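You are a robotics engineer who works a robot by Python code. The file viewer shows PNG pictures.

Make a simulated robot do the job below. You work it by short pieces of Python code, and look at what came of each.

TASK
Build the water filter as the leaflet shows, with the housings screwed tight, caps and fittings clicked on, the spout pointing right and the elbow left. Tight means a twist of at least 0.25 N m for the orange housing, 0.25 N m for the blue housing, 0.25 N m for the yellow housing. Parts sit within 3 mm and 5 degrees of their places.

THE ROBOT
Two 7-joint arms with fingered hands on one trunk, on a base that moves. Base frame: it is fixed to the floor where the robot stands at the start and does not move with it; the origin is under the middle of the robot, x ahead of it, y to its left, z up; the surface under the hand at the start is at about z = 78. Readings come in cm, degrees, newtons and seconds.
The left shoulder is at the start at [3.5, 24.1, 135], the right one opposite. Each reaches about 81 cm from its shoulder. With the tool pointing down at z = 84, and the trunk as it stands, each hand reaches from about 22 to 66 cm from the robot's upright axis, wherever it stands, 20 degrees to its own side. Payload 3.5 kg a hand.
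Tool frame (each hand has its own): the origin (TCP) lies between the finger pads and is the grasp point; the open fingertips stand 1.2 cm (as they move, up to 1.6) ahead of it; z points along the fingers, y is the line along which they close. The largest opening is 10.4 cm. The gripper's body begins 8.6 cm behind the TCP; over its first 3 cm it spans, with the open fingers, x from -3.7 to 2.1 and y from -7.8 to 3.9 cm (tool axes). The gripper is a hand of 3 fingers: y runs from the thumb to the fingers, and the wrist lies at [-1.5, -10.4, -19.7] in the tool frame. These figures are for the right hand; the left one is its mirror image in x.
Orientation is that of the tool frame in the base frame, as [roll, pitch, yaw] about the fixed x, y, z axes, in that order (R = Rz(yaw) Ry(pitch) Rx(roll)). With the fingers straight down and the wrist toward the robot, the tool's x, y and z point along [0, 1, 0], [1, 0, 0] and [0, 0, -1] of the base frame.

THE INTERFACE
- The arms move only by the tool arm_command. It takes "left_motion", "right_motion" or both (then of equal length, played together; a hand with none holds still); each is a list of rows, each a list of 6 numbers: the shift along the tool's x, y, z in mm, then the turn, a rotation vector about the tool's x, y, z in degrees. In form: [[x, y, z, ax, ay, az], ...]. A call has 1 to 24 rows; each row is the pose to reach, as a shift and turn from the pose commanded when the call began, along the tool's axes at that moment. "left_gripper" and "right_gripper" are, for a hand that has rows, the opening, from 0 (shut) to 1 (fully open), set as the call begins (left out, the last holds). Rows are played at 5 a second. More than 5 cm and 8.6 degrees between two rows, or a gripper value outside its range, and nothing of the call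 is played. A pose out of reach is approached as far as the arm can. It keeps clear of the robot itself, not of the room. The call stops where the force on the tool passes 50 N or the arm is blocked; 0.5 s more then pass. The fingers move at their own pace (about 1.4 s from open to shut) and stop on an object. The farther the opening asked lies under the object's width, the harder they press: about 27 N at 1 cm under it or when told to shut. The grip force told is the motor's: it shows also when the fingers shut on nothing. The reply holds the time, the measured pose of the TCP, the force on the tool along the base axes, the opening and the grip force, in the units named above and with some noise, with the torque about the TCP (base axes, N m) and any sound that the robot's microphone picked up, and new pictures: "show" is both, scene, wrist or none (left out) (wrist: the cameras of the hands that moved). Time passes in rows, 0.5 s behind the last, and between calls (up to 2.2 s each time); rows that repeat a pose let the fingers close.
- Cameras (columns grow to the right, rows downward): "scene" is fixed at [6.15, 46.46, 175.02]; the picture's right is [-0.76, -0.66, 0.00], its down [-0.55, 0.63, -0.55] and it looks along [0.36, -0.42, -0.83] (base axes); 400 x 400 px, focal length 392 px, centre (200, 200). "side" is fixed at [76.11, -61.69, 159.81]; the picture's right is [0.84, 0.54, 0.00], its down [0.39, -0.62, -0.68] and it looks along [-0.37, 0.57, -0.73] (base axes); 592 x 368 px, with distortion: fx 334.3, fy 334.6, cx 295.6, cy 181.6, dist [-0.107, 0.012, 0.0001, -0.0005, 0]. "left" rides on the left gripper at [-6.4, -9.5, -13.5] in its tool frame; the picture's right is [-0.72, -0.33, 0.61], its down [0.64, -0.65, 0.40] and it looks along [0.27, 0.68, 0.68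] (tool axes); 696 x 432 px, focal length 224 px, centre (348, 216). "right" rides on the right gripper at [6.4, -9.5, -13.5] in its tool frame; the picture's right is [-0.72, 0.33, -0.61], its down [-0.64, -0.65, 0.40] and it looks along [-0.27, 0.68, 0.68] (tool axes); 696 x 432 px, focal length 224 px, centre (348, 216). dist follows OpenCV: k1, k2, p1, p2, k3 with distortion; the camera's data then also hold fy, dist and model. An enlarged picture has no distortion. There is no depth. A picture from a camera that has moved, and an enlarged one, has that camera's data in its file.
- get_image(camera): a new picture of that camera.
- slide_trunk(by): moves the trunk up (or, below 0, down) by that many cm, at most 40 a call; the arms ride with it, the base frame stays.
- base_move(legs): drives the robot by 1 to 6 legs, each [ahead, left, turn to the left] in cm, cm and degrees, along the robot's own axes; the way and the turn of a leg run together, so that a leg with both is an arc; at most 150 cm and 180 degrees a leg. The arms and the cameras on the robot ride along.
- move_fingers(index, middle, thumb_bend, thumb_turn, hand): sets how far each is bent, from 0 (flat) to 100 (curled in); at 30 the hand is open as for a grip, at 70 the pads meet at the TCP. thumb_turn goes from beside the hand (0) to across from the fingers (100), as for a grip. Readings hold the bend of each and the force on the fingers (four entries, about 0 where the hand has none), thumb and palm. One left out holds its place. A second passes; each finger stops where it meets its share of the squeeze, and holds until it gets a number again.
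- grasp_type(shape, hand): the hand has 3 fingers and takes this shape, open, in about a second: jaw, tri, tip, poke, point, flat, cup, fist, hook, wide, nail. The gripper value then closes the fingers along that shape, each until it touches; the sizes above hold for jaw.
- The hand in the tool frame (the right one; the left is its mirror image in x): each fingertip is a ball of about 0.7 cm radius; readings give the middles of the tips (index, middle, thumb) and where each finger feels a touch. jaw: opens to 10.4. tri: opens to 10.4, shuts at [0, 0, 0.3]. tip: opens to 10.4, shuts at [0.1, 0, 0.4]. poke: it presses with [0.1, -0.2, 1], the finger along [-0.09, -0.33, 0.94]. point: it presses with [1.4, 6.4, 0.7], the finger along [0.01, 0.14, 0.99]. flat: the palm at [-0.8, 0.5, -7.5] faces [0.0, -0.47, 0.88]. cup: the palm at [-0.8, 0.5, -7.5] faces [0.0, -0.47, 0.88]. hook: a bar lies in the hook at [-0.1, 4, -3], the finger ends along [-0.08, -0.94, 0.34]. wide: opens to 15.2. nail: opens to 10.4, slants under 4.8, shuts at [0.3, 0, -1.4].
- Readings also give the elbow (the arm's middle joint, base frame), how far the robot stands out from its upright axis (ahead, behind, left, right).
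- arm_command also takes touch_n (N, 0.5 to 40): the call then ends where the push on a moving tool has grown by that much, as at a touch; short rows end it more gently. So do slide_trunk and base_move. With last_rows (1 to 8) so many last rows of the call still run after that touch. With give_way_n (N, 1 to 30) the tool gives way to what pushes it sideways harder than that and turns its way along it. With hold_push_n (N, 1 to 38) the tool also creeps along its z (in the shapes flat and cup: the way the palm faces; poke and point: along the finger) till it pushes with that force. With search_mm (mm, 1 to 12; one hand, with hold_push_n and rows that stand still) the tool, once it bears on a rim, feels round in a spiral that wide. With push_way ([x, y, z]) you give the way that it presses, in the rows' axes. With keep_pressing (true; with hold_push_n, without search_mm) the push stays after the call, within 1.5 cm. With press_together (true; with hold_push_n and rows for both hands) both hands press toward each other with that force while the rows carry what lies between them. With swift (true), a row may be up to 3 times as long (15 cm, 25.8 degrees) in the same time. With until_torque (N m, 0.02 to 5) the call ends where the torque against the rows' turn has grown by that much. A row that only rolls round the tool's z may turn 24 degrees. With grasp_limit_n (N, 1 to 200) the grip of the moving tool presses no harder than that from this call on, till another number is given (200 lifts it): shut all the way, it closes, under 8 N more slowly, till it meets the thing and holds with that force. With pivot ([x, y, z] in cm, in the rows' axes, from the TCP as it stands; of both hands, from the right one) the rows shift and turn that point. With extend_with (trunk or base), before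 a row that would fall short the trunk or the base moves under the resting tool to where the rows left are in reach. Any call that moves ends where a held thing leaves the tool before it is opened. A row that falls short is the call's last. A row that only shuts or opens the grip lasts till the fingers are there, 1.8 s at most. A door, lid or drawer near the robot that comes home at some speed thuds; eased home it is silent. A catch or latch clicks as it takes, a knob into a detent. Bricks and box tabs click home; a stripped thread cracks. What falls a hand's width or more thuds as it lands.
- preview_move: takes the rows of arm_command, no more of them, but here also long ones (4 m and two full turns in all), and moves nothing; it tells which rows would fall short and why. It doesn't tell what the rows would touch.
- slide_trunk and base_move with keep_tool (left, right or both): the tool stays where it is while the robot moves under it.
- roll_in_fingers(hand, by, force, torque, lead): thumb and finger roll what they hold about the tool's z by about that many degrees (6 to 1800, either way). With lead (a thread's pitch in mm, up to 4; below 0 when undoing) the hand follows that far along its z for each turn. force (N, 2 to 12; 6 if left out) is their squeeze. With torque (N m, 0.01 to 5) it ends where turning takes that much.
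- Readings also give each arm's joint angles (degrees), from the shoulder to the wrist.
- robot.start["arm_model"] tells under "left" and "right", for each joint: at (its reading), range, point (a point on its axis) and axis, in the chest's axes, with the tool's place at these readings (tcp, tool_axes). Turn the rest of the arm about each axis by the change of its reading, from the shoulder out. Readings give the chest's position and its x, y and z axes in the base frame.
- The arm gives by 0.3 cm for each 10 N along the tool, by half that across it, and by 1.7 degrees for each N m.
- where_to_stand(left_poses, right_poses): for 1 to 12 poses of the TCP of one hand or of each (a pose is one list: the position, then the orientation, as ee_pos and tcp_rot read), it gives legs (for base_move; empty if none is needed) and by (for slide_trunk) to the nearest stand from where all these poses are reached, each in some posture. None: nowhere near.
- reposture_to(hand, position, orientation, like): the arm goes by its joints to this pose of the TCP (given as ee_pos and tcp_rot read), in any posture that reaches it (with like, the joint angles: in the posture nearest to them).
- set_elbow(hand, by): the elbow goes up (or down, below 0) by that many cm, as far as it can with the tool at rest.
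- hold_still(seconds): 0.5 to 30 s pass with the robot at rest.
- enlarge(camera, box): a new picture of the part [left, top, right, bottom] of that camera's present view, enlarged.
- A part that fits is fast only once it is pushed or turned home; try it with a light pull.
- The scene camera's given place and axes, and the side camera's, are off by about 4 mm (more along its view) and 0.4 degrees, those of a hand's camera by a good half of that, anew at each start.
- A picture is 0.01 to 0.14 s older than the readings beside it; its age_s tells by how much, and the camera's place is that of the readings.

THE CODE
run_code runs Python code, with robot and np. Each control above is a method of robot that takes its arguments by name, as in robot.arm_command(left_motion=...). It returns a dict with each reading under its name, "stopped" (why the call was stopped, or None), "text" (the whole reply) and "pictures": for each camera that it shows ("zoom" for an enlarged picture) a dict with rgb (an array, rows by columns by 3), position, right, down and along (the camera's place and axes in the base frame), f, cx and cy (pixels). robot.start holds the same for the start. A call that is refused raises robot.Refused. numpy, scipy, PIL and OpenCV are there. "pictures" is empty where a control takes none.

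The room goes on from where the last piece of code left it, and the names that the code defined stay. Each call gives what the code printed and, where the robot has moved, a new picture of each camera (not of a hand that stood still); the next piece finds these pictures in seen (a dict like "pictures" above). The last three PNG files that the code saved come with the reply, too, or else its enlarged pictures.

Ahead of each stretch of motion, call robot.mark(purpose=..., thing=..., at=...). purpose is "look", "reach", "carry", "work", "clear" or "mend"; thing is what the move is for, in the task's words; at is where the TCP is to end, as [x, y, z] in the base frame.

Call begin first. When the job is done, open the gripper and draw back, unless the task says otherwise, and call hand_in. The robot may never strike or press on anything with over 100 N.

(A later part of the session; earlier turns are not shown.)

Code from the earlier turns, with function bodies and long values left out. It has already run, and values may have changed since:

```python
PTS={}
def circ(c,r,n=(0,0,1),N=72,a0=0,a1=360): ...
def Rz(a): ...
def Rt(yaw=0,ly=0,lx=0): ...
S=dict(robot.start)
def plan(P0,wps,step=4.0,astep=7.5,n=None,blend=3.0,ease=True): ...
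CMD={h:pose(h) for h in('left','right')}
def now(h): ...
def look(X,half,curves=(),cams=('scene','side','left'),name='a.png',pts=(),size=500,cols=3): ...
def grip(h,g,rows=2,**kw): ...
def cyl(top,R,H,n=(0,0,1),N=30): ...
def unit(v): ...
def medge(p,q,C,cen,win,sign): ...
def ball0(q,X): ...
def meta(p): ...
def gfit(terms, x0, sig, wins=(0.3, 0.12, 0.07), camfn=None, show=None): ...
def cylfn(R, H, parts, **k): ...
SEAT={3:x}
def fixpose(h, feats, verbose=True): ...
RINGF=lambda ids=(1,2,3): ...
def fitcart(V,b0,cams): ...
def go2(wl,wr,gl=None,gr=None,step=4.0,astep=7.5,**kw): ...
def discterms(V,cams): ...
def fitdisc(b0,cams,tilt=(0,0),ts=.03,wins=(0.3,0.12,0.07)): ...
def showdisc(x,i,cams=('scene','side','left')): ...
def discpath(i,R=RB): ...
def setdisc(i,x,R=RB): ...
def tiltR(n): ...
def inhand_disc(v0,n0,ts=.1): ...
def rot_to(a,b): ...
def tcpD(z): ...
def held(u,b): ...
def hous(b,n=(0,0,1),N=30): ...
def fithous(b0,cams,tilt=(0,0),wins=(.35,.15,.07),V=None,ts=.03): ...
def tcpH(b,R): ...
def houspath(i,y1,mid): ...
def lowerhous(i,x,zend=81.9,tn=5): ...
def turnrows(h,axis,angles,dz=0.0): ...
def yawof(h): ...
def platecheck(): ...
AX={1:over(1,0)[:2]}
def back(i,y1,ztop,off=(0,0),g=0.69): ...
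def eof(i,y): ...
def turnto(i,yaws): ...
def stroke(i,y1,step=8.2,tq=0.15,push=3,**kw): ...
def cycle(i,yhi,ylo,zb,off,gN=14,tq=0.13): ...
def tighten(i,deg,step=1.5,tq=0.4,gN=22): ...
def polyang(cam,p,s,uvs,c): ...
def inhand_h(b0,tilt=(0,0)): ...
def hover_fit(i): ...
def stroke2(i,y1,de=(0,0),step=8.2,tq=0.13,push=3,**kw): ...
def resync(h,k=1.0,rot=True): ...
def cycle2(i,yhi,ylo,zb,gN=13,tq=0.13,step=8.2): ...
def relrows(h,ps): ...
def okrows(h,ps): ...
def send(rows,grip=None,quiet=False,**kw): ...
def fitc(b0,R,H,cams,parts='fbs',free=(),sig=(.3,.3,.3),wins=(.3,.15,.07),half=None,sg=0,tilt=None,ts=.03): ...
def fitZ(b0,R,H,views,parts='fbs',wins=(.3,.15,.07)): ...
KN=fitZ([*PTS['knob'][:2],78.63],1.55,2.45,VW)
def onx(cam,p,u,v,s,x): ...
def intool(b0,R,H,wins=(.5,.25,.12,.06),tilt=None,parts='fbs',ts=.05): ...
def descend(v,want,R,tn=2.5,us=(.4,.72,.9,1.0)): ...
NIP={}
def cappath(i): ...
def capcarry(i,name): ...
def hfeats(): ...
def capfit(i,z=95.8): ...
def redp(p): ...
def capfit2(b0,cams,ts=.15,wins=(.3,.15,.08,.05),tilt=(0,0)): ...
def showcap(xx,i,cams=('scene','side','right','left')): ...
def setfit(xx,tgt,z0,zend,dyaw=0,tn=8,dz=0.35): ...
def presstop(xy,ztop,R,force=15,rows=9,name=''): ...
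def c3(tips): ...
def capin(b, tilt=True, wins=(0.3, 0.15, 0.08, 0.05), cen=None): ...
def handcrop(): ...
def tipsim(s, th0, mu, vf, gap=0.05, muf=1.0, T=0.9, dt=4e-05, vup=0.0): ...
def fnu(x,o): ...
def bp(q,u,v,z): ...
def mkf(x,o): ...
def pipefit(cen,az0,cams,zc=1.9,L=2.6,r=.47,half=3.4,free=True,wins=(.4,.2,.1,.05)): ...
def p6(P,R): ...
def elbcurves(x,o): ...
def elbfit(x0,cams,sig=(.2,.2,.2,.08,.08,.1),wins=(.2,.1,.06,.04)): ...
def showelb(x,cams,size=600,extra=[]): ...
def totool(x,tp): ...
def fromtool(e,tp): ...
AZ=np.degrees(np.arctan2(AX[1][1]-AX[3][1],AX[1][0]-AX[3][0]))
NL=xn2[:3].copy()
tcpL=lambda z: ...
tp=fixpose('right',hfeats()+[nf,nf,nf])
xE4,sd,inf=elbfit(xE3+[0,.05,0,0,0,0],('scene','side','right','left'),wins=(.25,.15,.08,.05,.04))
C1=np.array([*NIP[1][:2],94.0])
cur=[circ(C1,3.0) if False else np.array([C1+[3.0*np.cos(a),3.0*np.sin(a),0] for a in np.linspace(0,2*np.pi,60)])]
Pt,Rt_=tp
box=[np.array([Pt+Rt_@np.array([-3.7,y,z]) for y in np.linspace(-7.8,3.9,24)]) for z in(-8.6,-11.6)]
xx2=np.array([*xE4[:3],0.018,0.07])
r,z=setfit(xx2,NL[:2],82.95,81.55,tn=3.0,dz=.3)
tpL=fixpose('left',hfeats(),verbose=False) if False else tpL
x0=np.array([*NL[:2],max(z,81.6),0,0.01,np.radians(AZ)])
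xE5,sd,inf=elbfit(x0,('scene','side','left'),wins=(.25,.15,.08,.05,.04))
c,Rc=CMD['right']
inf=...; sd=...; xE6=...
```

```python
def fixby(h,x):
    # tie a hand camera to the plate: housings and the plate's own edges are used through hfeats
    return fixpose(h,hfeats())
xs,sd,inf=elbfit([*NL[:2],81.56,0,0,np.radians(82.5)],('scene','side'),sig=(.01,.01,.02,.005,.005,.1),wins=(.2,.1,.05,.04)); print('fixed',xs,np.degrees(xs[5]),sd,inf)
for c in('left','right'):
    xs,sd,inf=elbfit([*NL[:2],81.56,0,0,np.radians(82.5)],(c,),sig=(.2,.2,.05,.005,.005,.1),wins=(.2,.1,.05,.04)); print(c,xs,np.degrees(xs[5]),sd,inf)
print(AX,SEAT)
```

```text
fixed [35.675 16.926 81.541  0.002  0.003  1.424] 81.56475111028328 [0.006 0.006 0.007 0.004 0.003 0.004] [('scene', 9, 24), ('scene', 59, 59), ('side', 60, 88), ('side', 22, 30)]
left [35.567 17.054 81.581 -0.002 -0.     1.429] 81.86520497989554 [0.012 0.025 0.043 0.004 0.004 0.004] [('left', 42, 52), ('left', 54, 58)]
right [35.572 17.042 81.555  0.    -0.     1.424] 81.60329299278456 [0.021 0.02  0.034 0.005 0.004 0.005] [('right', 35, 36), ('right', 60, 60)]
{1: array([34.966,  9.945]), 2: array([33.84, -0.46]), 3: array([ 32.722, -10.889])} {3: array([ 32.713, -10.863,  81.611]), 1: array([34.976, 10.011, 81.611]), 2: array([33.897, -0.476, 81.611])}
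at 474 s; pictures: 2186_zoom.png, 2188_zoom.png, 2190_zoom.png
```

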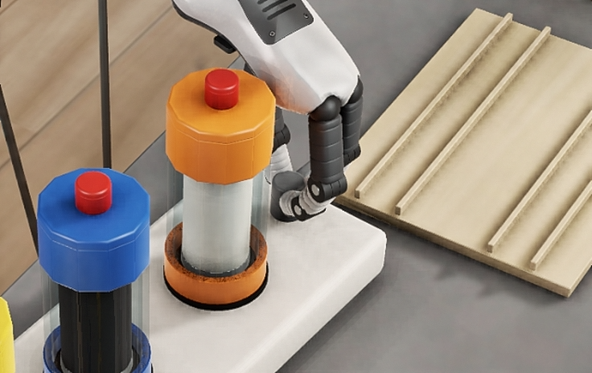

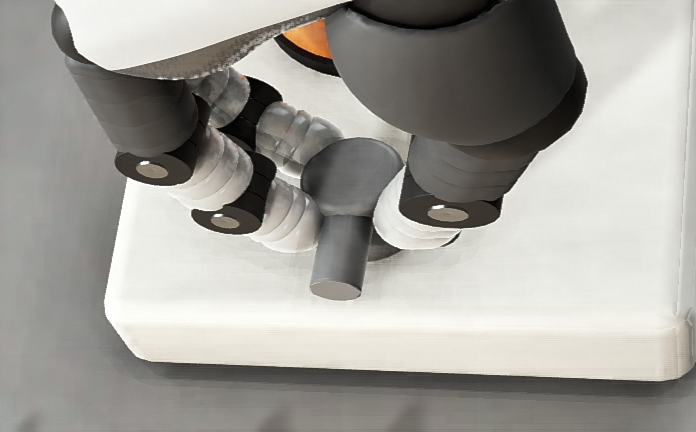

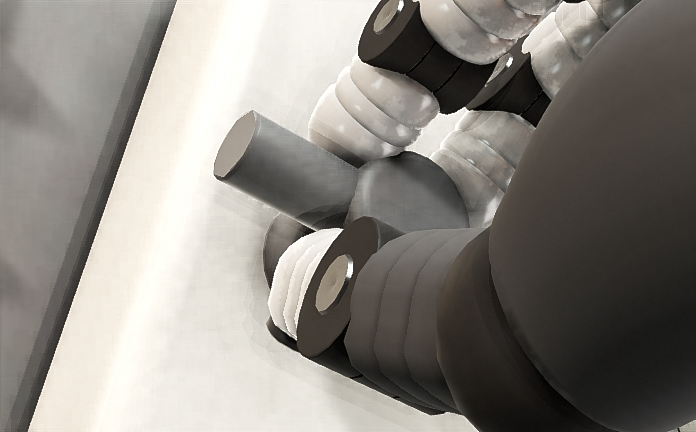

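```python
c,Rc=CMD['right']; piv=np.array([*NL[:2],c[2]])
def turned(a,dz): return (piv+Rz(a)@(c-piv)+[0,0,dz],Rz(a)@Rc)
robot.mark(purpose='work',thing='check the elbow with a light pull',at=list(map(float,c+[0,0,.3])))
r=send({'right':[turned(0.5,.25),turned(2,.5),turned(3.2,.7),turned(3.2,.85),turned(3.2,.85)]})
xs,sd,inf=elbfit([*NL[:2],81.56,0,0,np.radians(83)],('scene','side'),sig=(.05,.05,.1,.02,.02,.1),wins=(.2,.1,.05,.04)); print('fixed',xs,np.degrees(xs[5]),sd,inf)
xs2,sd,inf=elbfit([*NL[:2],81.56,0,0,np.radians(83)],('right',),sig=(.2,.2,.05,.005,.005,.1),wins=(.2,.1,.05,.04)); print('right',xs2,np.degrees(xs2[5]),sd,inf)
showelb(xs,('right','side','left'),size=640)
```

```text
t 474.6 stopped: None
  right pos [35.74, 17.47, 84.01] rot [179.2, -1.0, 74.6] F [-1.4, 2.0, -2.3] M [0.0, 0.05, -0.05] open 1.02 grip 16.2 ff [6.9, 6.6, 0.1, 0.0, 13.5, 0.0] tips [[0.74, 1.01, 0.29], [-1.21, 1.17, 0.26], [0.02, -1.25, 0.3]]
   | right_touch: [[0.45, 0.72, 0.42], [-0.89, 0.88, 0.41], [-0.09, -0.83, 0.28]]
   | right joints allow a turn about the tool's z of: [20.0, -100.0]
fixed [35.666 16.933 81.525  0.002 -0.004  1.42 ] 81.34665488404453 [0.011 0.01  0.009 0.008 0.005 0.004] [('scene', 14, 29), ('scene', 57, 60), ('side', 60, 87), ('side', 24, 29)]
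right [35.632 16.931 81.584 -0.001 -0.001  1.424] 81.6016368936325 [0.023 0.02  0.036 0.005 0.004 0.006] [('right', 34, 42), ('right', 59, 60)]
at 475 s; pictures: scene, right, side, a.png
```

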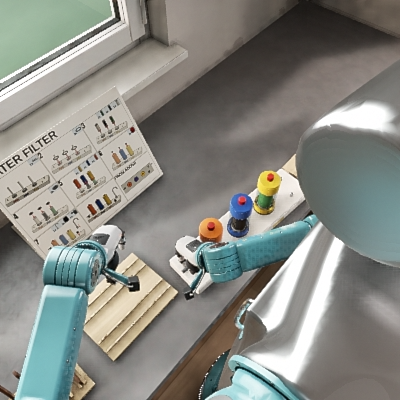

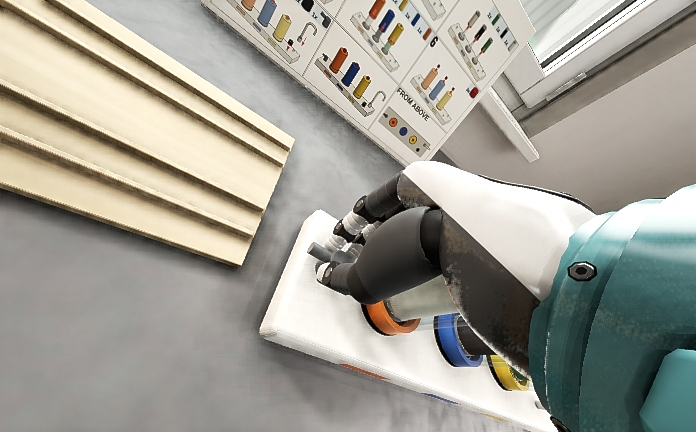

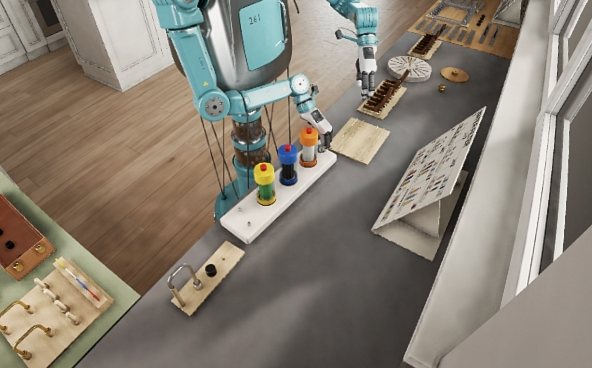

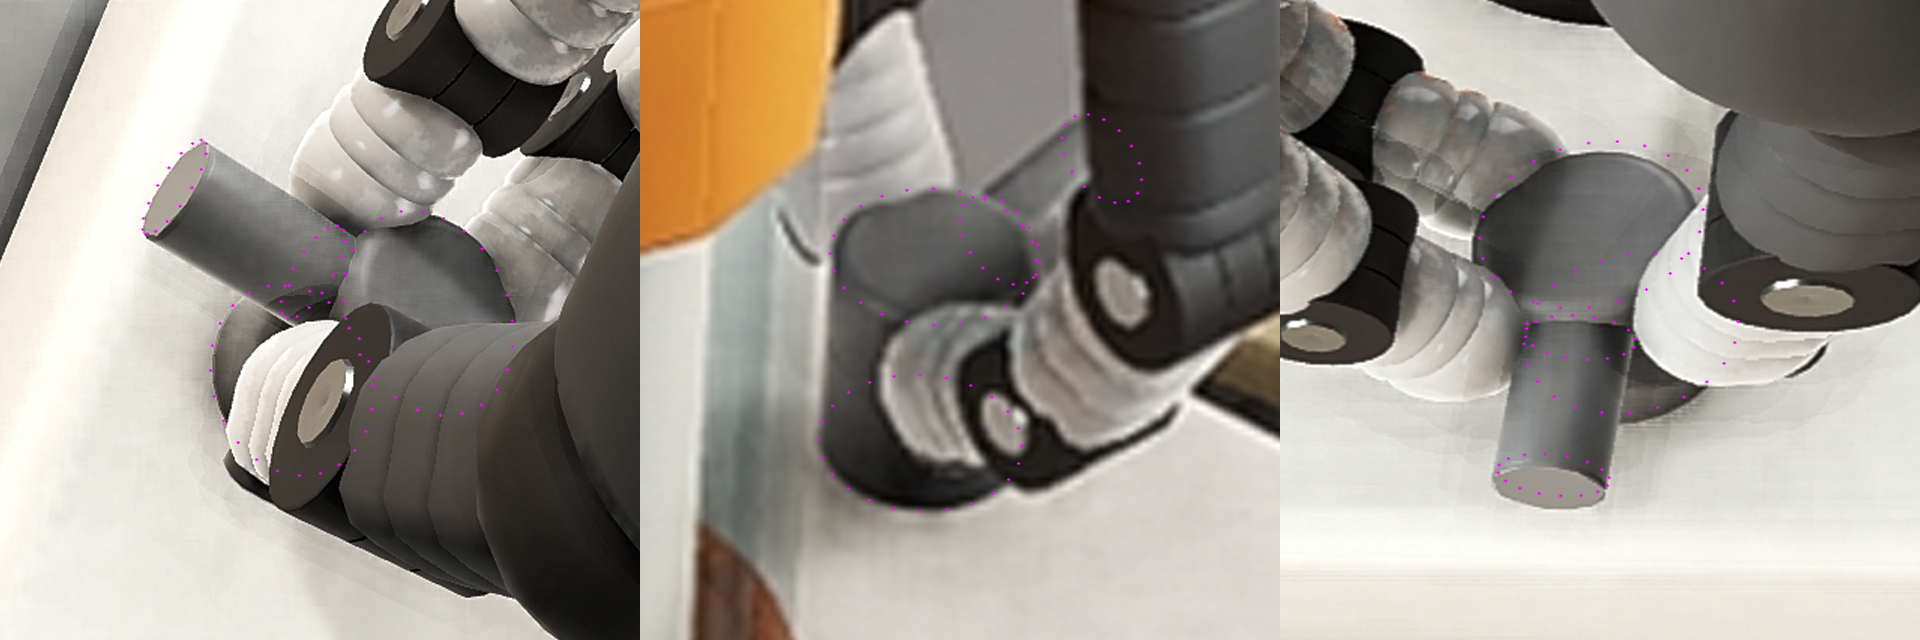

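```python
print(resync('right',0.7))
c,Rc=CMD['right']
RK=Rt(-10)
gK=KN[0][:3]+[0,0,1.45]; wantK=np.array([-0.15,0.1,0.35])
hov=gK-RK@wantK+[0,0,3.2]
wps=[(c+[0.4,1.3,15.5],Rc,4),(np.array([37,-24,98.5]),RK,8),(hov+[0,1.2,5],RK,4),(hov,RK)]
ps=[(c,Rc)]+plan(CMD['right'],wps,step=4.4); print(len(ps)); ok=len(ps)<=24 and okrows('right',ps)
if ok:
    robot.mark(purpose='reach',thing='black knob',at=list(map(float,gK-RK@wantK)))
    send({'right':ps},{'right':0.37})
    print(resync('right'),S['right_elbow'],S['right_joint angles'])
    Pn,Rn=now('right')
    x2,sd,inf=fitc(KN[0][:3],1.376,2.29,('right',),sig=(.3,.3,.02),wins=(.4,.2,.1,.05)); v=Rn.T@(x2[:3]+[0,0,1.45]-Pn); print(x2,sd,inf,v,'by fixed',CMD['right'][1].T@(gK-CMD['right'][0]))
    look(KN[0][:3]+[0,0,2],4,cyl(x2[:3]+[0,0,2.29],1.376,2.29,N=20),cams=('right','side'),size=700)
```

```text
(array([-0.05,  0.07, -0.55]), array([-0.1 ,  0.16, -0.02]))
20
t 480.1 stopped: None
  right pos [34.12, -38.01, 83.55] rot [180.0, -0.2, 80.0] F [0.0, 0.5, 0.2] M [0.03, 0.02, -0.03] open 4.03 grip 0.0 ff [0.1, 0.0, 0.0, 0.1, 0.0, 0.0] tips [[0.6, 2.6, 0.48], [-1.06, 2.72, 0.35], [-0.01, -2.87, 0.26]]
   | right joints allow a turn about the tool's z of: [0.0, 0.0]
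(array([-0.01, -0.04, -0.22]), array([ 0.16, -0.12,  0.03])) [4.6, -32.1, 122.78] [-4.7, 70.3, -33.5, 72.3, 75.6, -9.2, 5.0]
[ 34.076 -38.016  78.735] [0.011 0.009 0.018] [('right', 60, 64)] [0.005 0.128 3.307] by fixed [-0.116  0.095  3.335]
at 480 s; pictures: scene, right, side, a.png
```

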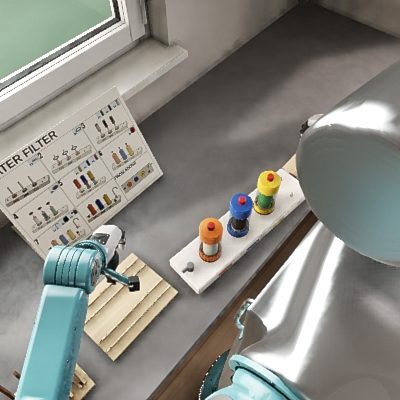

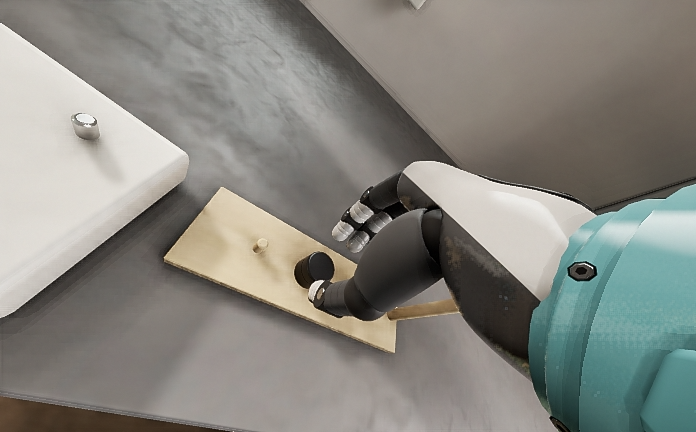

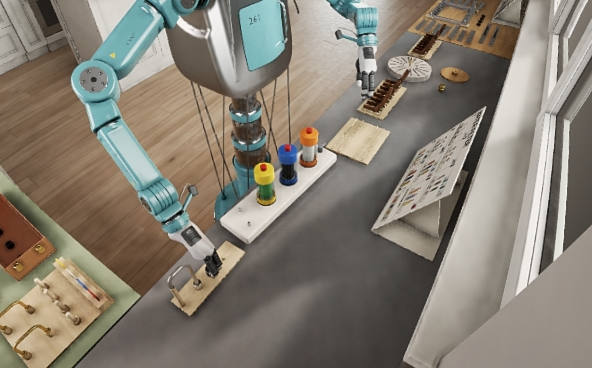

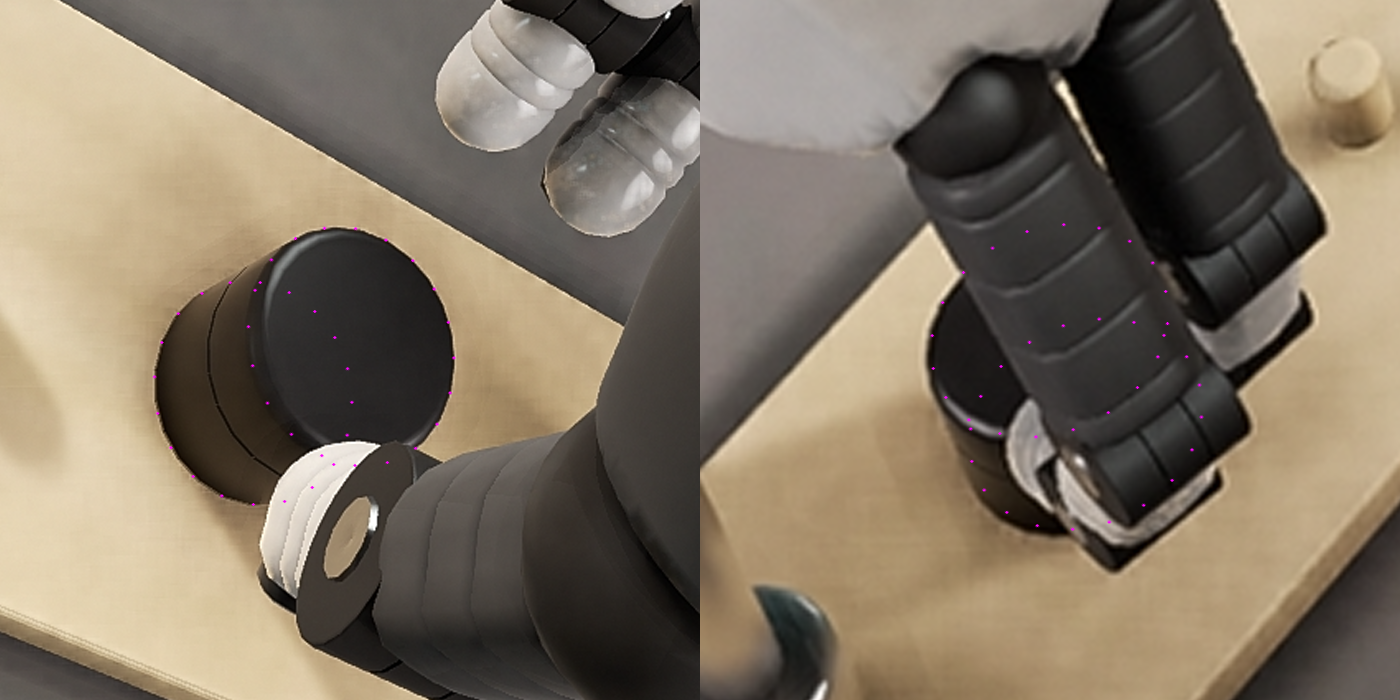

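```python
c,Rc=CMD['right']; print(okrows('right',[(c+[0,0,-z],Rc) for z in(1,2,3.1)]))
print([ (j['range'],round(a)) for j,a in zip(robot.start['arm_model']['right']['joints'],S['right_joint angles'])] if 'joints' in robot.start['arm_model']['right'] else robot.start['arm_model']['right'])
if okrows('right',[(c+[0,0,-z],Rc) for z in(1,2,3.1)]):
    r=descend([-0.02,0.12,3.32],[-0.14,0.08,0.35],RK,tn=2.0)
    if not r['stopped']:
        r=grip('right',0.178,2,grasp_limit_n=10)
    print(c3(S['right_fingertips']),S['right_joint angles'])
    xk,sd,inf=fitc(KN[0][:3],1.376,2.29,('right',),sig=(.1,.1,.02),wins=(.15,.08,.05),sg=1); Pn,Rn=now('right'); print(xk,sd,inf,Rn.T@(xk[:3]-Pn))
    look(KN[0][:3]+[0,0,1.2],3.5,cyl(xk[:3]+[0,0,2.29],1.376,2.29,N=20),cams=('right','side'),size=700)
```

```text
True
{'at': [14.89, 51.16, -5.41, 120.51, 42.2, -82.94, 26.7], 'range': [[-66.0, 170.0], [-23.0, 147.0], [-147.0, 147.0], [2.0, 144.0], [-164.0, 164.0], [-115.0, 115.0], [-172.0, 172.0]], 'point': [[2.0, -17.35, 0.0], [2.0, -24.05, 0.0], [3.46, -31.1, -5.48], [9.68, -47.37, -17.75], [18.31, -45.24, -14.82], [32.76, -36.79, -5.98], [36.25, -36.79, -10.23]], 'axis': [[0.0, -1.0, 0.0], [-0.9664, 0.0, -0.2569], [0.1611, -0.7789, -0.6061], [-0.1081, -0.6243, 0.7736], [0.7634, 0.4463, 0.4669], [0.3477, -0.8931, 0.2854], [0.6341, -0.0002, -0.7732]], 'slides': [False, False, False, False, False, False, False], 'tcp': [44.01, -35.29, -25.26], 'tool_axes': [[-0.0003, 1.0, -0.0006], [0.9992, 0.0003, 0.0411], [0.0411, -0.0005, -0.9992]]}
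t 481.8 stopped: None
  right pos [34.09, -37.86, 80.71] rot [-179.7, 0.3, 80.0] F [0.0, 0.0, 0.4] M [0.03, 0.05, -0.03] open 4.03 grip 0.0 ff [0.0, 0.0, 0.1, 0.0, 0.0, 0.0] tips [[0.6, 2.6, 0.48], [-1.06, 2.72, 0.35], [-0.01, -2.87, 0.26]]
   | right joints allow a turn about the tool's z of: [0.0, 0.0]
t 483.9 stopped: None
  right pos [34.23, -37.84, 80.63] rot [-179.8, 0.2, 80.0] F [1.0, 0.0, 0.2] M [0.01, -0.01, -0.02] open 2.26 grip 6.8 ff [3.7, 2.6, 0.1, 0.0, 4.9, 0.0] tips [[0.65, 1.72, 0.39], [-1.11, 1.75, 0.44], [-0.01, -1.91, 0.37]]
   | left_mean force: [-0.29, -0.09, 0.06]
   | right_mean force: [1.02, 0.31, -0.02]
   | right_touch: [[0.34, 1.23, 0.4], [-0.93, 1.26, 0.36], [-0.06, -1.32, 0.28]]
   | right joints allow a turn about the tool's z of: [0.0, 0.0]
(array([-0.259,  0.01 ]), np.float64(1.9364720669131186)) [0.1, 64.8, -36.7, 65.4, 84.1, -9.1, -7.5]
[ 34.074 -38.044  78.726] [0.015 0.012 0.019] [('right', 41, 47)] [-0.226 -0.076  1.782]
at 484 s; pictures: scene, right, side, a.png
```

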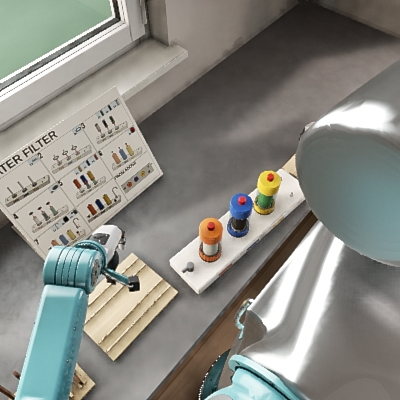

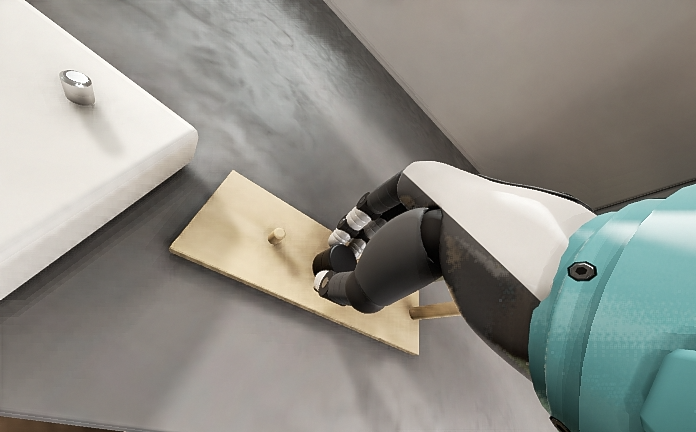

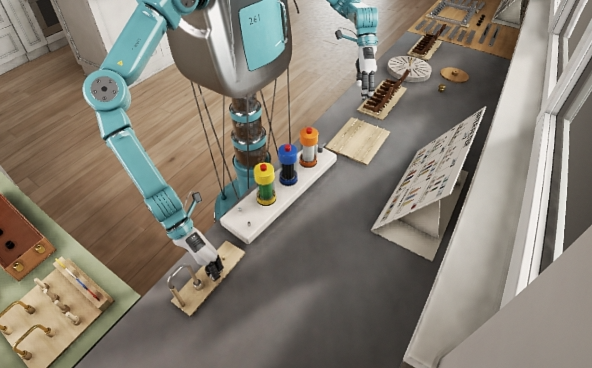

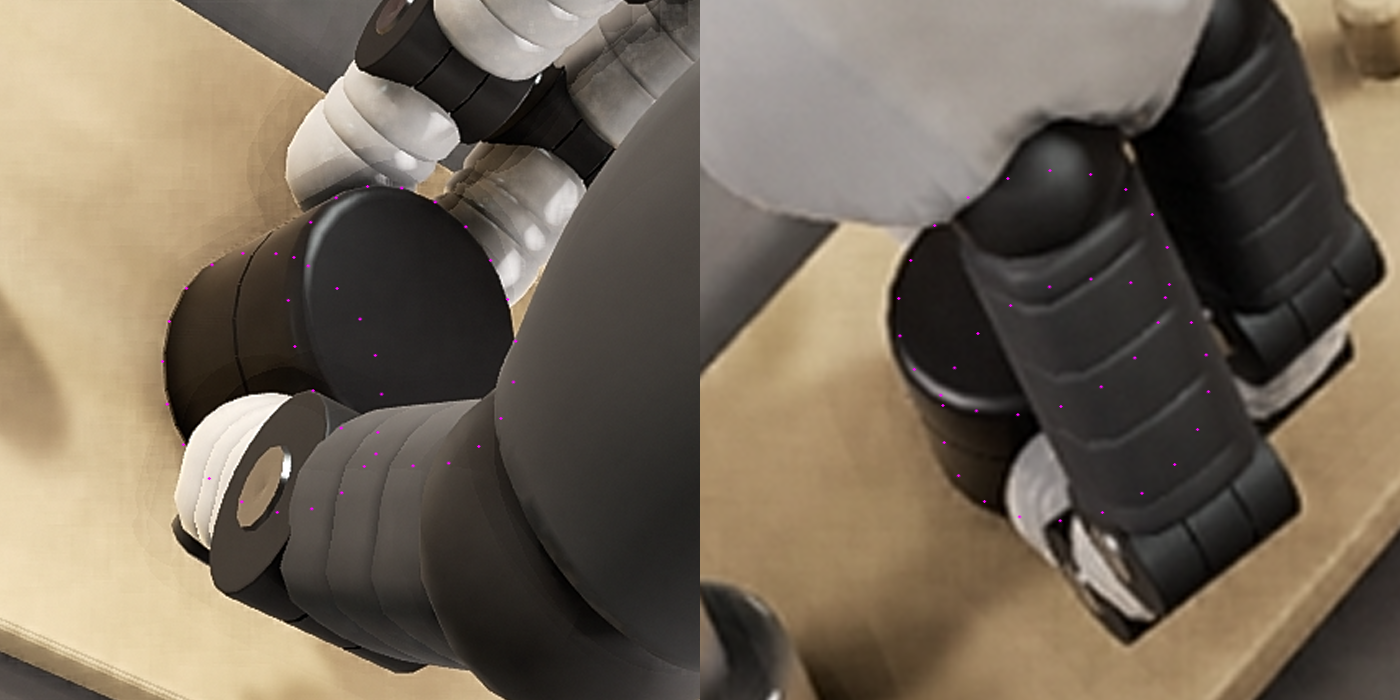

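```python
NK,sd,inf=fitc([*PTS['nipK'][:2],81.56],.456,1.05,('scene','side'),half=1.6,wins=(.2,.1,.05),sig=(.15,.15,.02)); print('nipK',NK,sd,inf)
NS,sd,inf=fitc([*PTS['nipS'][:2],81.56],.456,1.05,('scene','side'),half=1.6,wins=(.2,.1,.05),sig=(.15,.15,.02)); print('nipS',NS,sd,inf)
look((NK+NS)/2,5,cyl(NK+[0,0,1.05],.456,1.05,N=12)+cyl(NS+[0,0,1.05],.456,1.05,N=12),cams=('scene','side'),size=700,name='b.png')
print(resync('right',0.6)); c,Rc=CMD['right']; vK=np.array([-0.22,-0.03,1.8])
RK2=Rt(-4); tK=lambda z: np.array([*NK[:2],z])-RK2@vK
pre=[(c+[0,0,z],Rc) for z in(.2,.6,1.2,2.0)]
ps=pre+plan(pre[-1],[(c+[0,1.5,6],Rc,3),(tK(85.3)+[.6,-2,0],RK2,3),(tK(83.6),RK2)],step=3.0); print(len(ps))
assert okrows('right',ps)
robot.mark(purpose='carry',thing='black knob to the near right nipple',at=list(map(float,tK(81.56))))
send({'right':ps}); print(resync('right'),S['right_elbow'],S['right_joint angles'])
fK=[(NS,.456,1.05,'bs',0)]*2+[(NK,.456,1.05,'bs',0)]*2
tp=fixpose('right',hfeats()+fK)
xk,sd,inf=fitc(tp[0]+tp[1]@vK,1.376,2.29,('right','side','scene'),sig=(.2,.2,.2),wins=(.25,.12,.06,.04),sg=1,tilt=(0,0),ts=.06); print(xk,sd,inf,tp[1].T@(xk[:3]-tp[0]))
n=unit([xk[3],xk[4],1])
look(xk[:3],3.3,cyl(xk[:3]+2.29*n,1.376,2.29,n,N=24)+cyl(NK+[0,0,1.05],.456,1.05,N=12),cams=('right','side','scene'),size=640)
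```

```text
nipK [ 28.826 -19.035  81.575] [0.005 0.006 0.008] [('scene', 45, 75), ('side', 50, 59)]
nipS [ 34.395 -21.609  81.545] [0.005 0.007 0.01 ] [('scene', 28, 41), ('side', 56, 66)]
(array([0.12, 0.05, 0.02]), array([-0.18,  0.25, -0.  ]))
13
t 486.8 stopped: None
  right pos [28.77, -18.81, 85.62] rot [180.0, 0.3, 85.9] F [0.4, -0.4, -0.1] M [0.01, 0.01, 0.02] open 2.24 grip 7.0 ff [3.5, 2.3, 0.1, 0.1, 5.2, 0.0] tips [[0.63, 1.56, 0.44], [-1.11, 1.75, 0.44], [-0.01, -1.91, 0.37]]
   | right_touch: [[0.27, 1.22, 0.4], [-0.88, 1.13, 0.38], [-0.14, -1.37, 0.34]]
   | right joints allow a turn about the tool's z of: [100.0, -30.0]
(array([-0.13, -0.02,  0.2 ]), array([-0.32, -0.02, -0.08])) [-5.77, -26.86, 116.7] [-33.9, 48.7, -2.2, 114.1, 14.0, -38.1, 39.5]
cam offset [-0.071 -0.14   0.223 -0.093  0.037  0.153] sd [0.019 0.024 0.017] [(31, 36), (6, 20), (30, 35), (9, 23), (42, 92), (40, 91), (31, 64), (33, 64)] tcp-cmd [-0.123 -0.184  0.198] rot [ 0.025 -0.04  -0.151]
[ 28.68  -19.354  83.775  -0.031   0.004] [0.018 0.015 0.013 0.014 0.013] [('right', 44, 47), ('side', 9, 42), ('scene', 15, 27)] [-0.315  0.084  2.024]
at 487 s; pictures: scene, right, side, b.png, a.png
```

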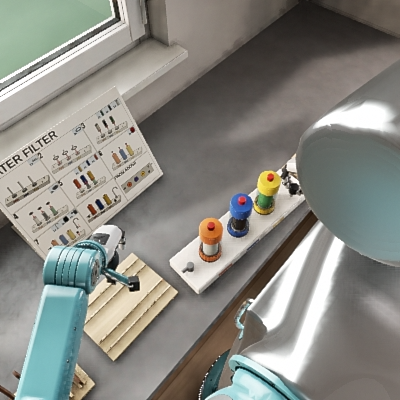

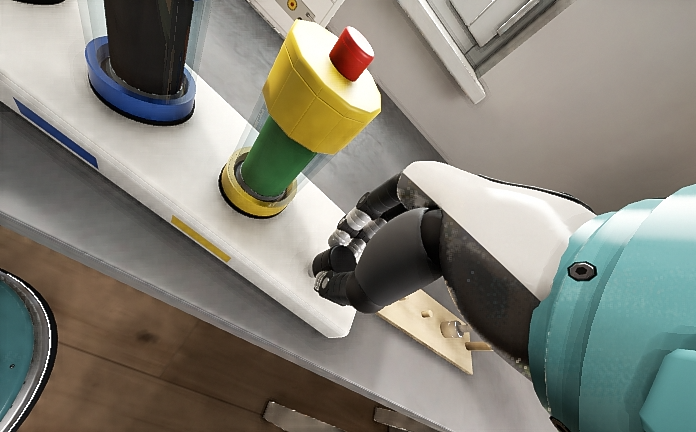

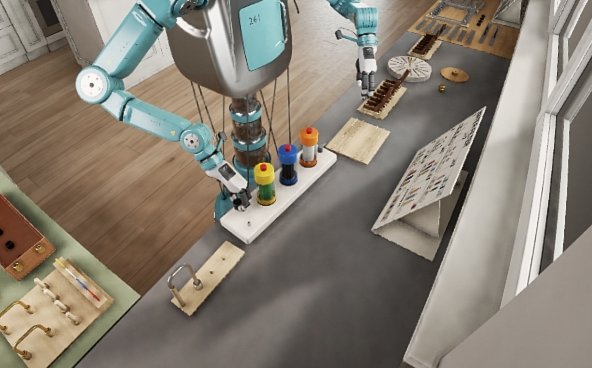

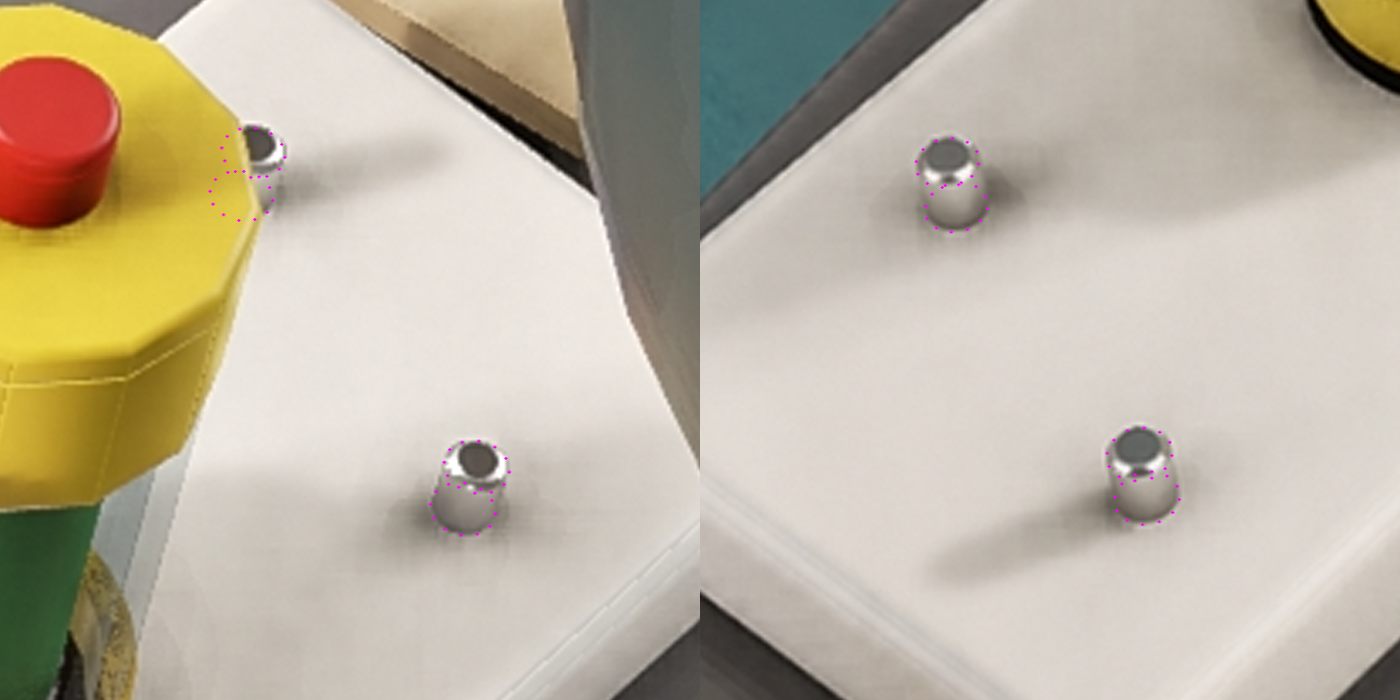

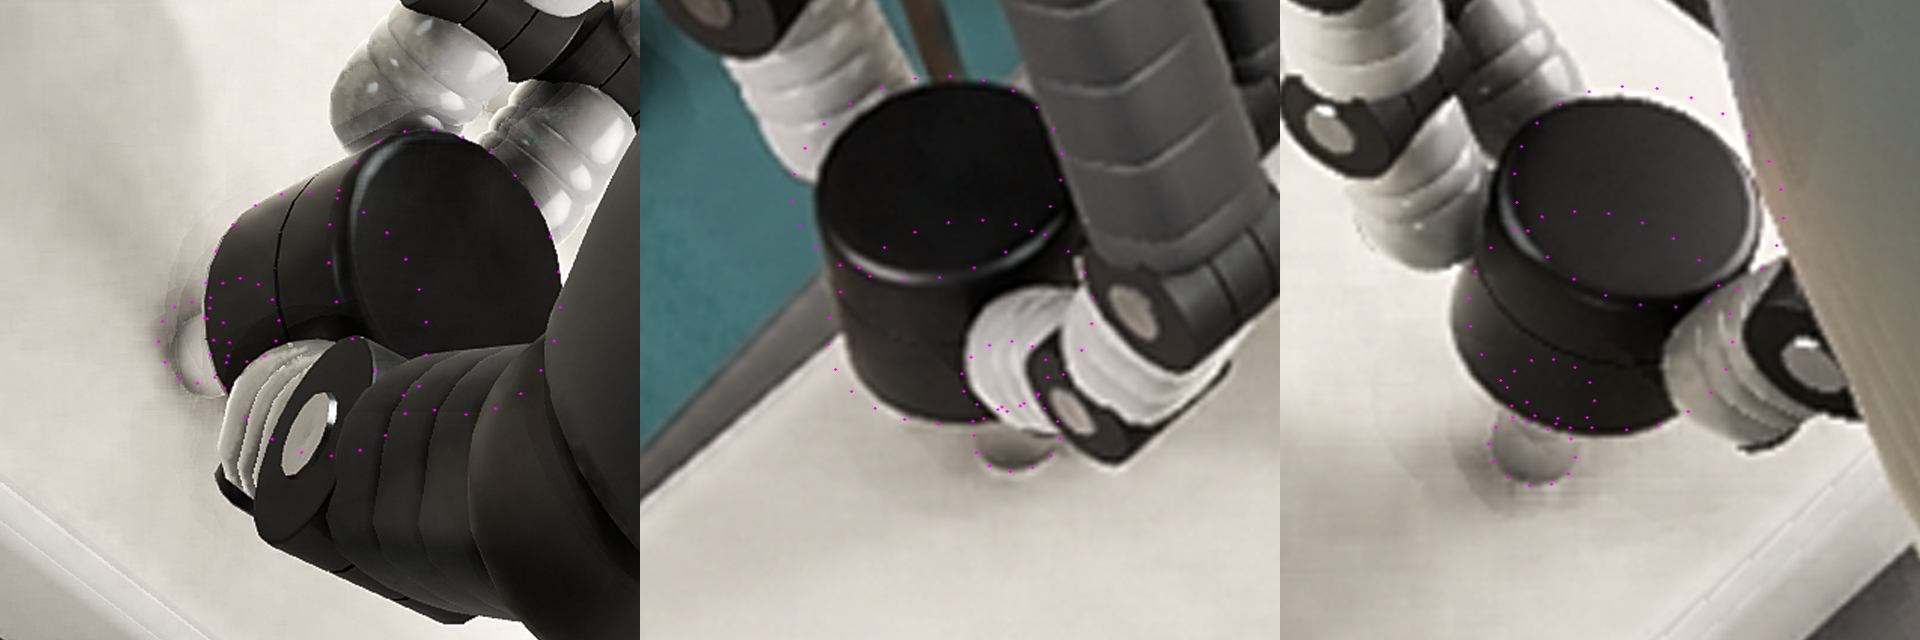

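```python
xk,sd,inf=fitc([28.78,-19.2,83.8],1.376,2.29,('side','scene'),sig=(.2,.2,.2),wins=(.3,.15,.08,.05),sg=1,tilt=(0,0),ts=.06); print(xk,sd,inf)
tp=fixpose('right',hfeats())
xk2,sd,inf=fitc(xk[:3],1.376,2.29,('right','side','scene'),sig=(.2,.2,.2),wins=(.2,.1,.05),sg=1,tilt=xk[3:5],ts=.06); print(xk2,sd,inf,tp[1].T@(xk2[:3]-tp[0]))
n=unit([xk[3],xk[4],1])
look(xk[:3],3.3,cyl(xk[:3]+2.29*n,1.376,2.29,n,N=24)+cyl(NK+[0,0,1.05],.456,1.05,N=12),cams=('right','side','scene'),size=640)
```

```text
[ 28.82  -19.2    83.663  -0.036   0.013] [0.017 0.017 0.01  0.012 0.015] [('side', 45, 58), ('scene', 24, 57)]
cam offset [ 0.122 -0.026 -0.039 -0.008  0.031  0.037] sd [0.022 0.024 0.024] [(36, 36), (36, 36), (36, 36), (36, 36)] tcp-cmd [ 0.092 -0.062 -0.055] rot [-0.024 -0.063 -0.018]
[ 28.829 -19.191  83.641  -0.036   0.006] [0.015 0.012 0.008 0.012 0.011] [('right', 45, 51), ('side', 44, 56), ('scene', 21, 50)] [-0.278  0.014  1.906]
at 487 s; pictures: a.png
```

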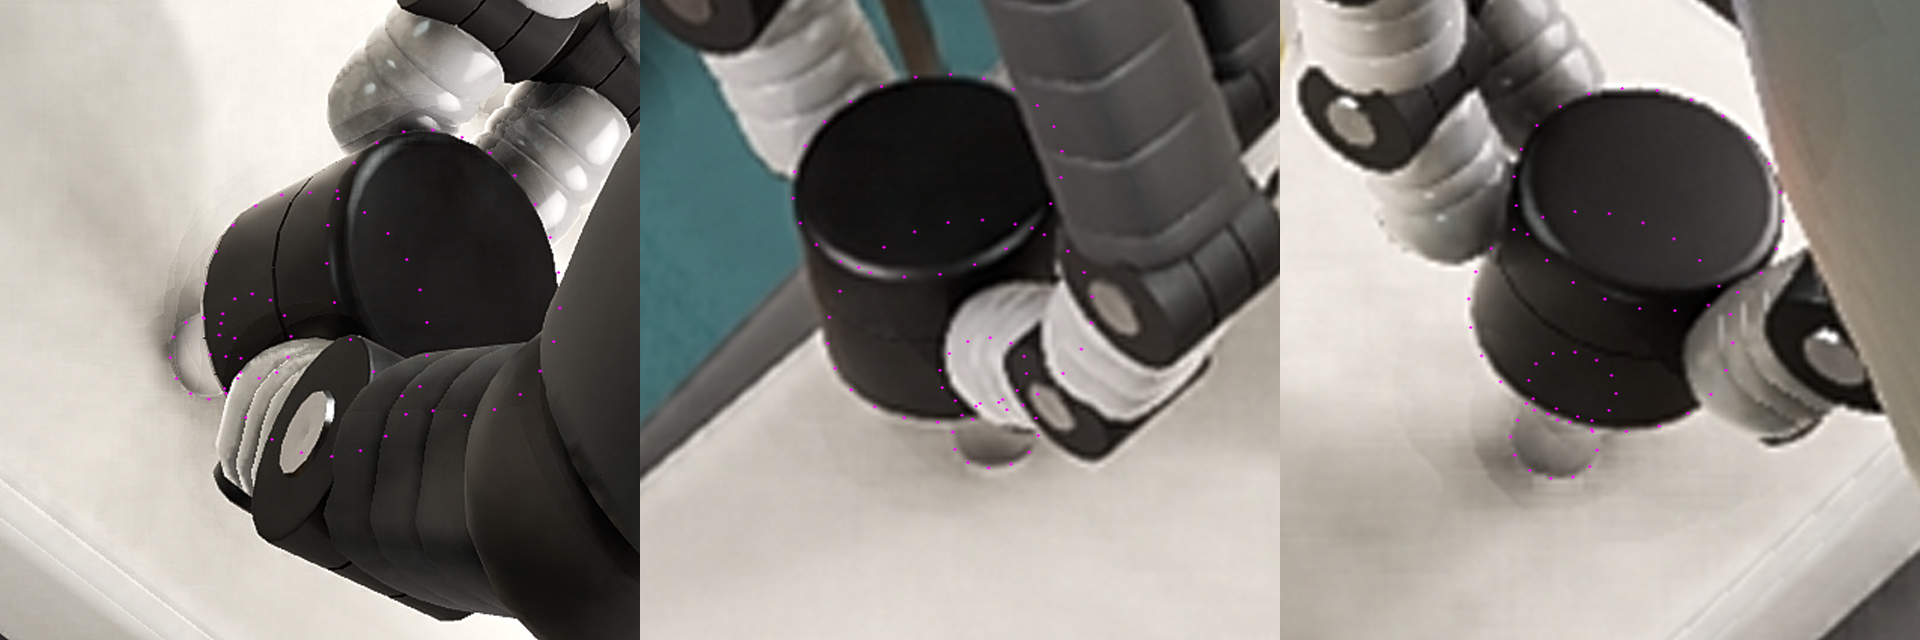

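```python
xx2=np.array([28.825,-19.195,83.65,-0.03,0.008])
robot.mark(purpose='carry',thing='black knob onto its nipple',at=[28.8,-18.8,83.5])
r,z=setfit(xx2,NK[:2],82.95,81.5,tn=4.0,dz=.3)
xk,sd,inf=fitc([*NK[:2],max(z,81.6)],1.376,2.29,('side','scene'),sig=(.2,.2,.2),wins=(.3,.15,.08,.05),sg=1,tilt=(0,0),ts=.04); print(xk,sd,inf)
if xk[2]<81.85:
    robot.mark(purpose='work',thing='press the black knob home',at=[28.8,-18.8,83.3])
    r=send({'right':[CMD['right']]*8},{'right':0.12},hold_push_n=15,grasp_limit_n=16)
    xk,sd,inf=fitc([*NK[:2],81.56],1.376,2.29,('side','scene'),sig=(.2,.2,.2),wins=(.3,.15,.08,.05),sg=1,tilt=(0,0),ts=.04); print(xk,sd,inf)
n=unit([xk[3],xk[4],1])
look(xk[:3]+[0,0,1],3.3,cyl(xk[:3]+2.29*n,1.376,2.29,n,N=24),cams=('right','side','scene'),size=640)
```

```text
t 488.9 stopped: stopped in row 6 (right hand): the force on the tool changed by as much as was asked; the commanded pose now lies on the row's line, as far along as the tool got
  right pos [29.02, -18.64, 83.6] rot [-178.6, -0.1, 86.0] F [-0.6, 1.1, -0.2] M [-0.03, -0.03, 0.0] open 2.18 grip 9.6 ff [4.9, 3.8, 0.1, 0.1, 7.9, 0.1] tips [[0.56, 1.5, 0.47], [-1.11, 1.75, 0.44], [0.0, -1.88, 0.2]]
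   | right_touch: [[0.38, 1.09, 0.39], [-0.9, 1.16, 0.46], [-0.05, -1.4, 0.27]]
   | right joints allow a turn about the tool's z of: [100.0, -30.0]
   | heard: snap
   | stopped in row 6 (right hand): the force on the tool changed by as much as was asked; the commanded pose now lies on the row's line, as far along as the tool got
bottom z about 81.56320310487801 [-5.48, -26.3, 115.98]
[ 28.857 -19.044  81.59   -0.016   0.016] [0.014 0.016 0.01  0.011 0.014] [('side', 46, 58), ('scene', 38, 63)]
t 491.6 stopped: None
  right pos [28.98, -18.49, 82.8] rot [-179.1, 0.0, 86.2] F [-1.2, 2.2, 15.5] M [-0.07, -0.02, 0.01] open 2.02 grip 15.9 ff [7.4, 7.3, 0.1, 0.0, 15.0, 0.0] tips [[0.64, 1.15, 0.27], [-1.09, 1.58, 0.34], [-0.02, -1.81, 0.18]]
   | left_mean force: [0.08, 0.05, -0.08]
   | right_mean force: [-1.81, 1.88, 14.42]
   | right_touch: [[0.28, 0.91, 0.35], [-1.0, 1.12, 0.28], [-0.14, -1.38, 0.18]]
   | right joints allow a turn about the tool's z of: [90.0, -30.0]
[ 28.871 -19.044  81.575  -0.02    0.012] [0.018 0.018 0.009 0.014 0.016] [('side', 43, 55), ('scene', 28, 52)]
at 492 s; pictures: scene, right, side, a.png
```

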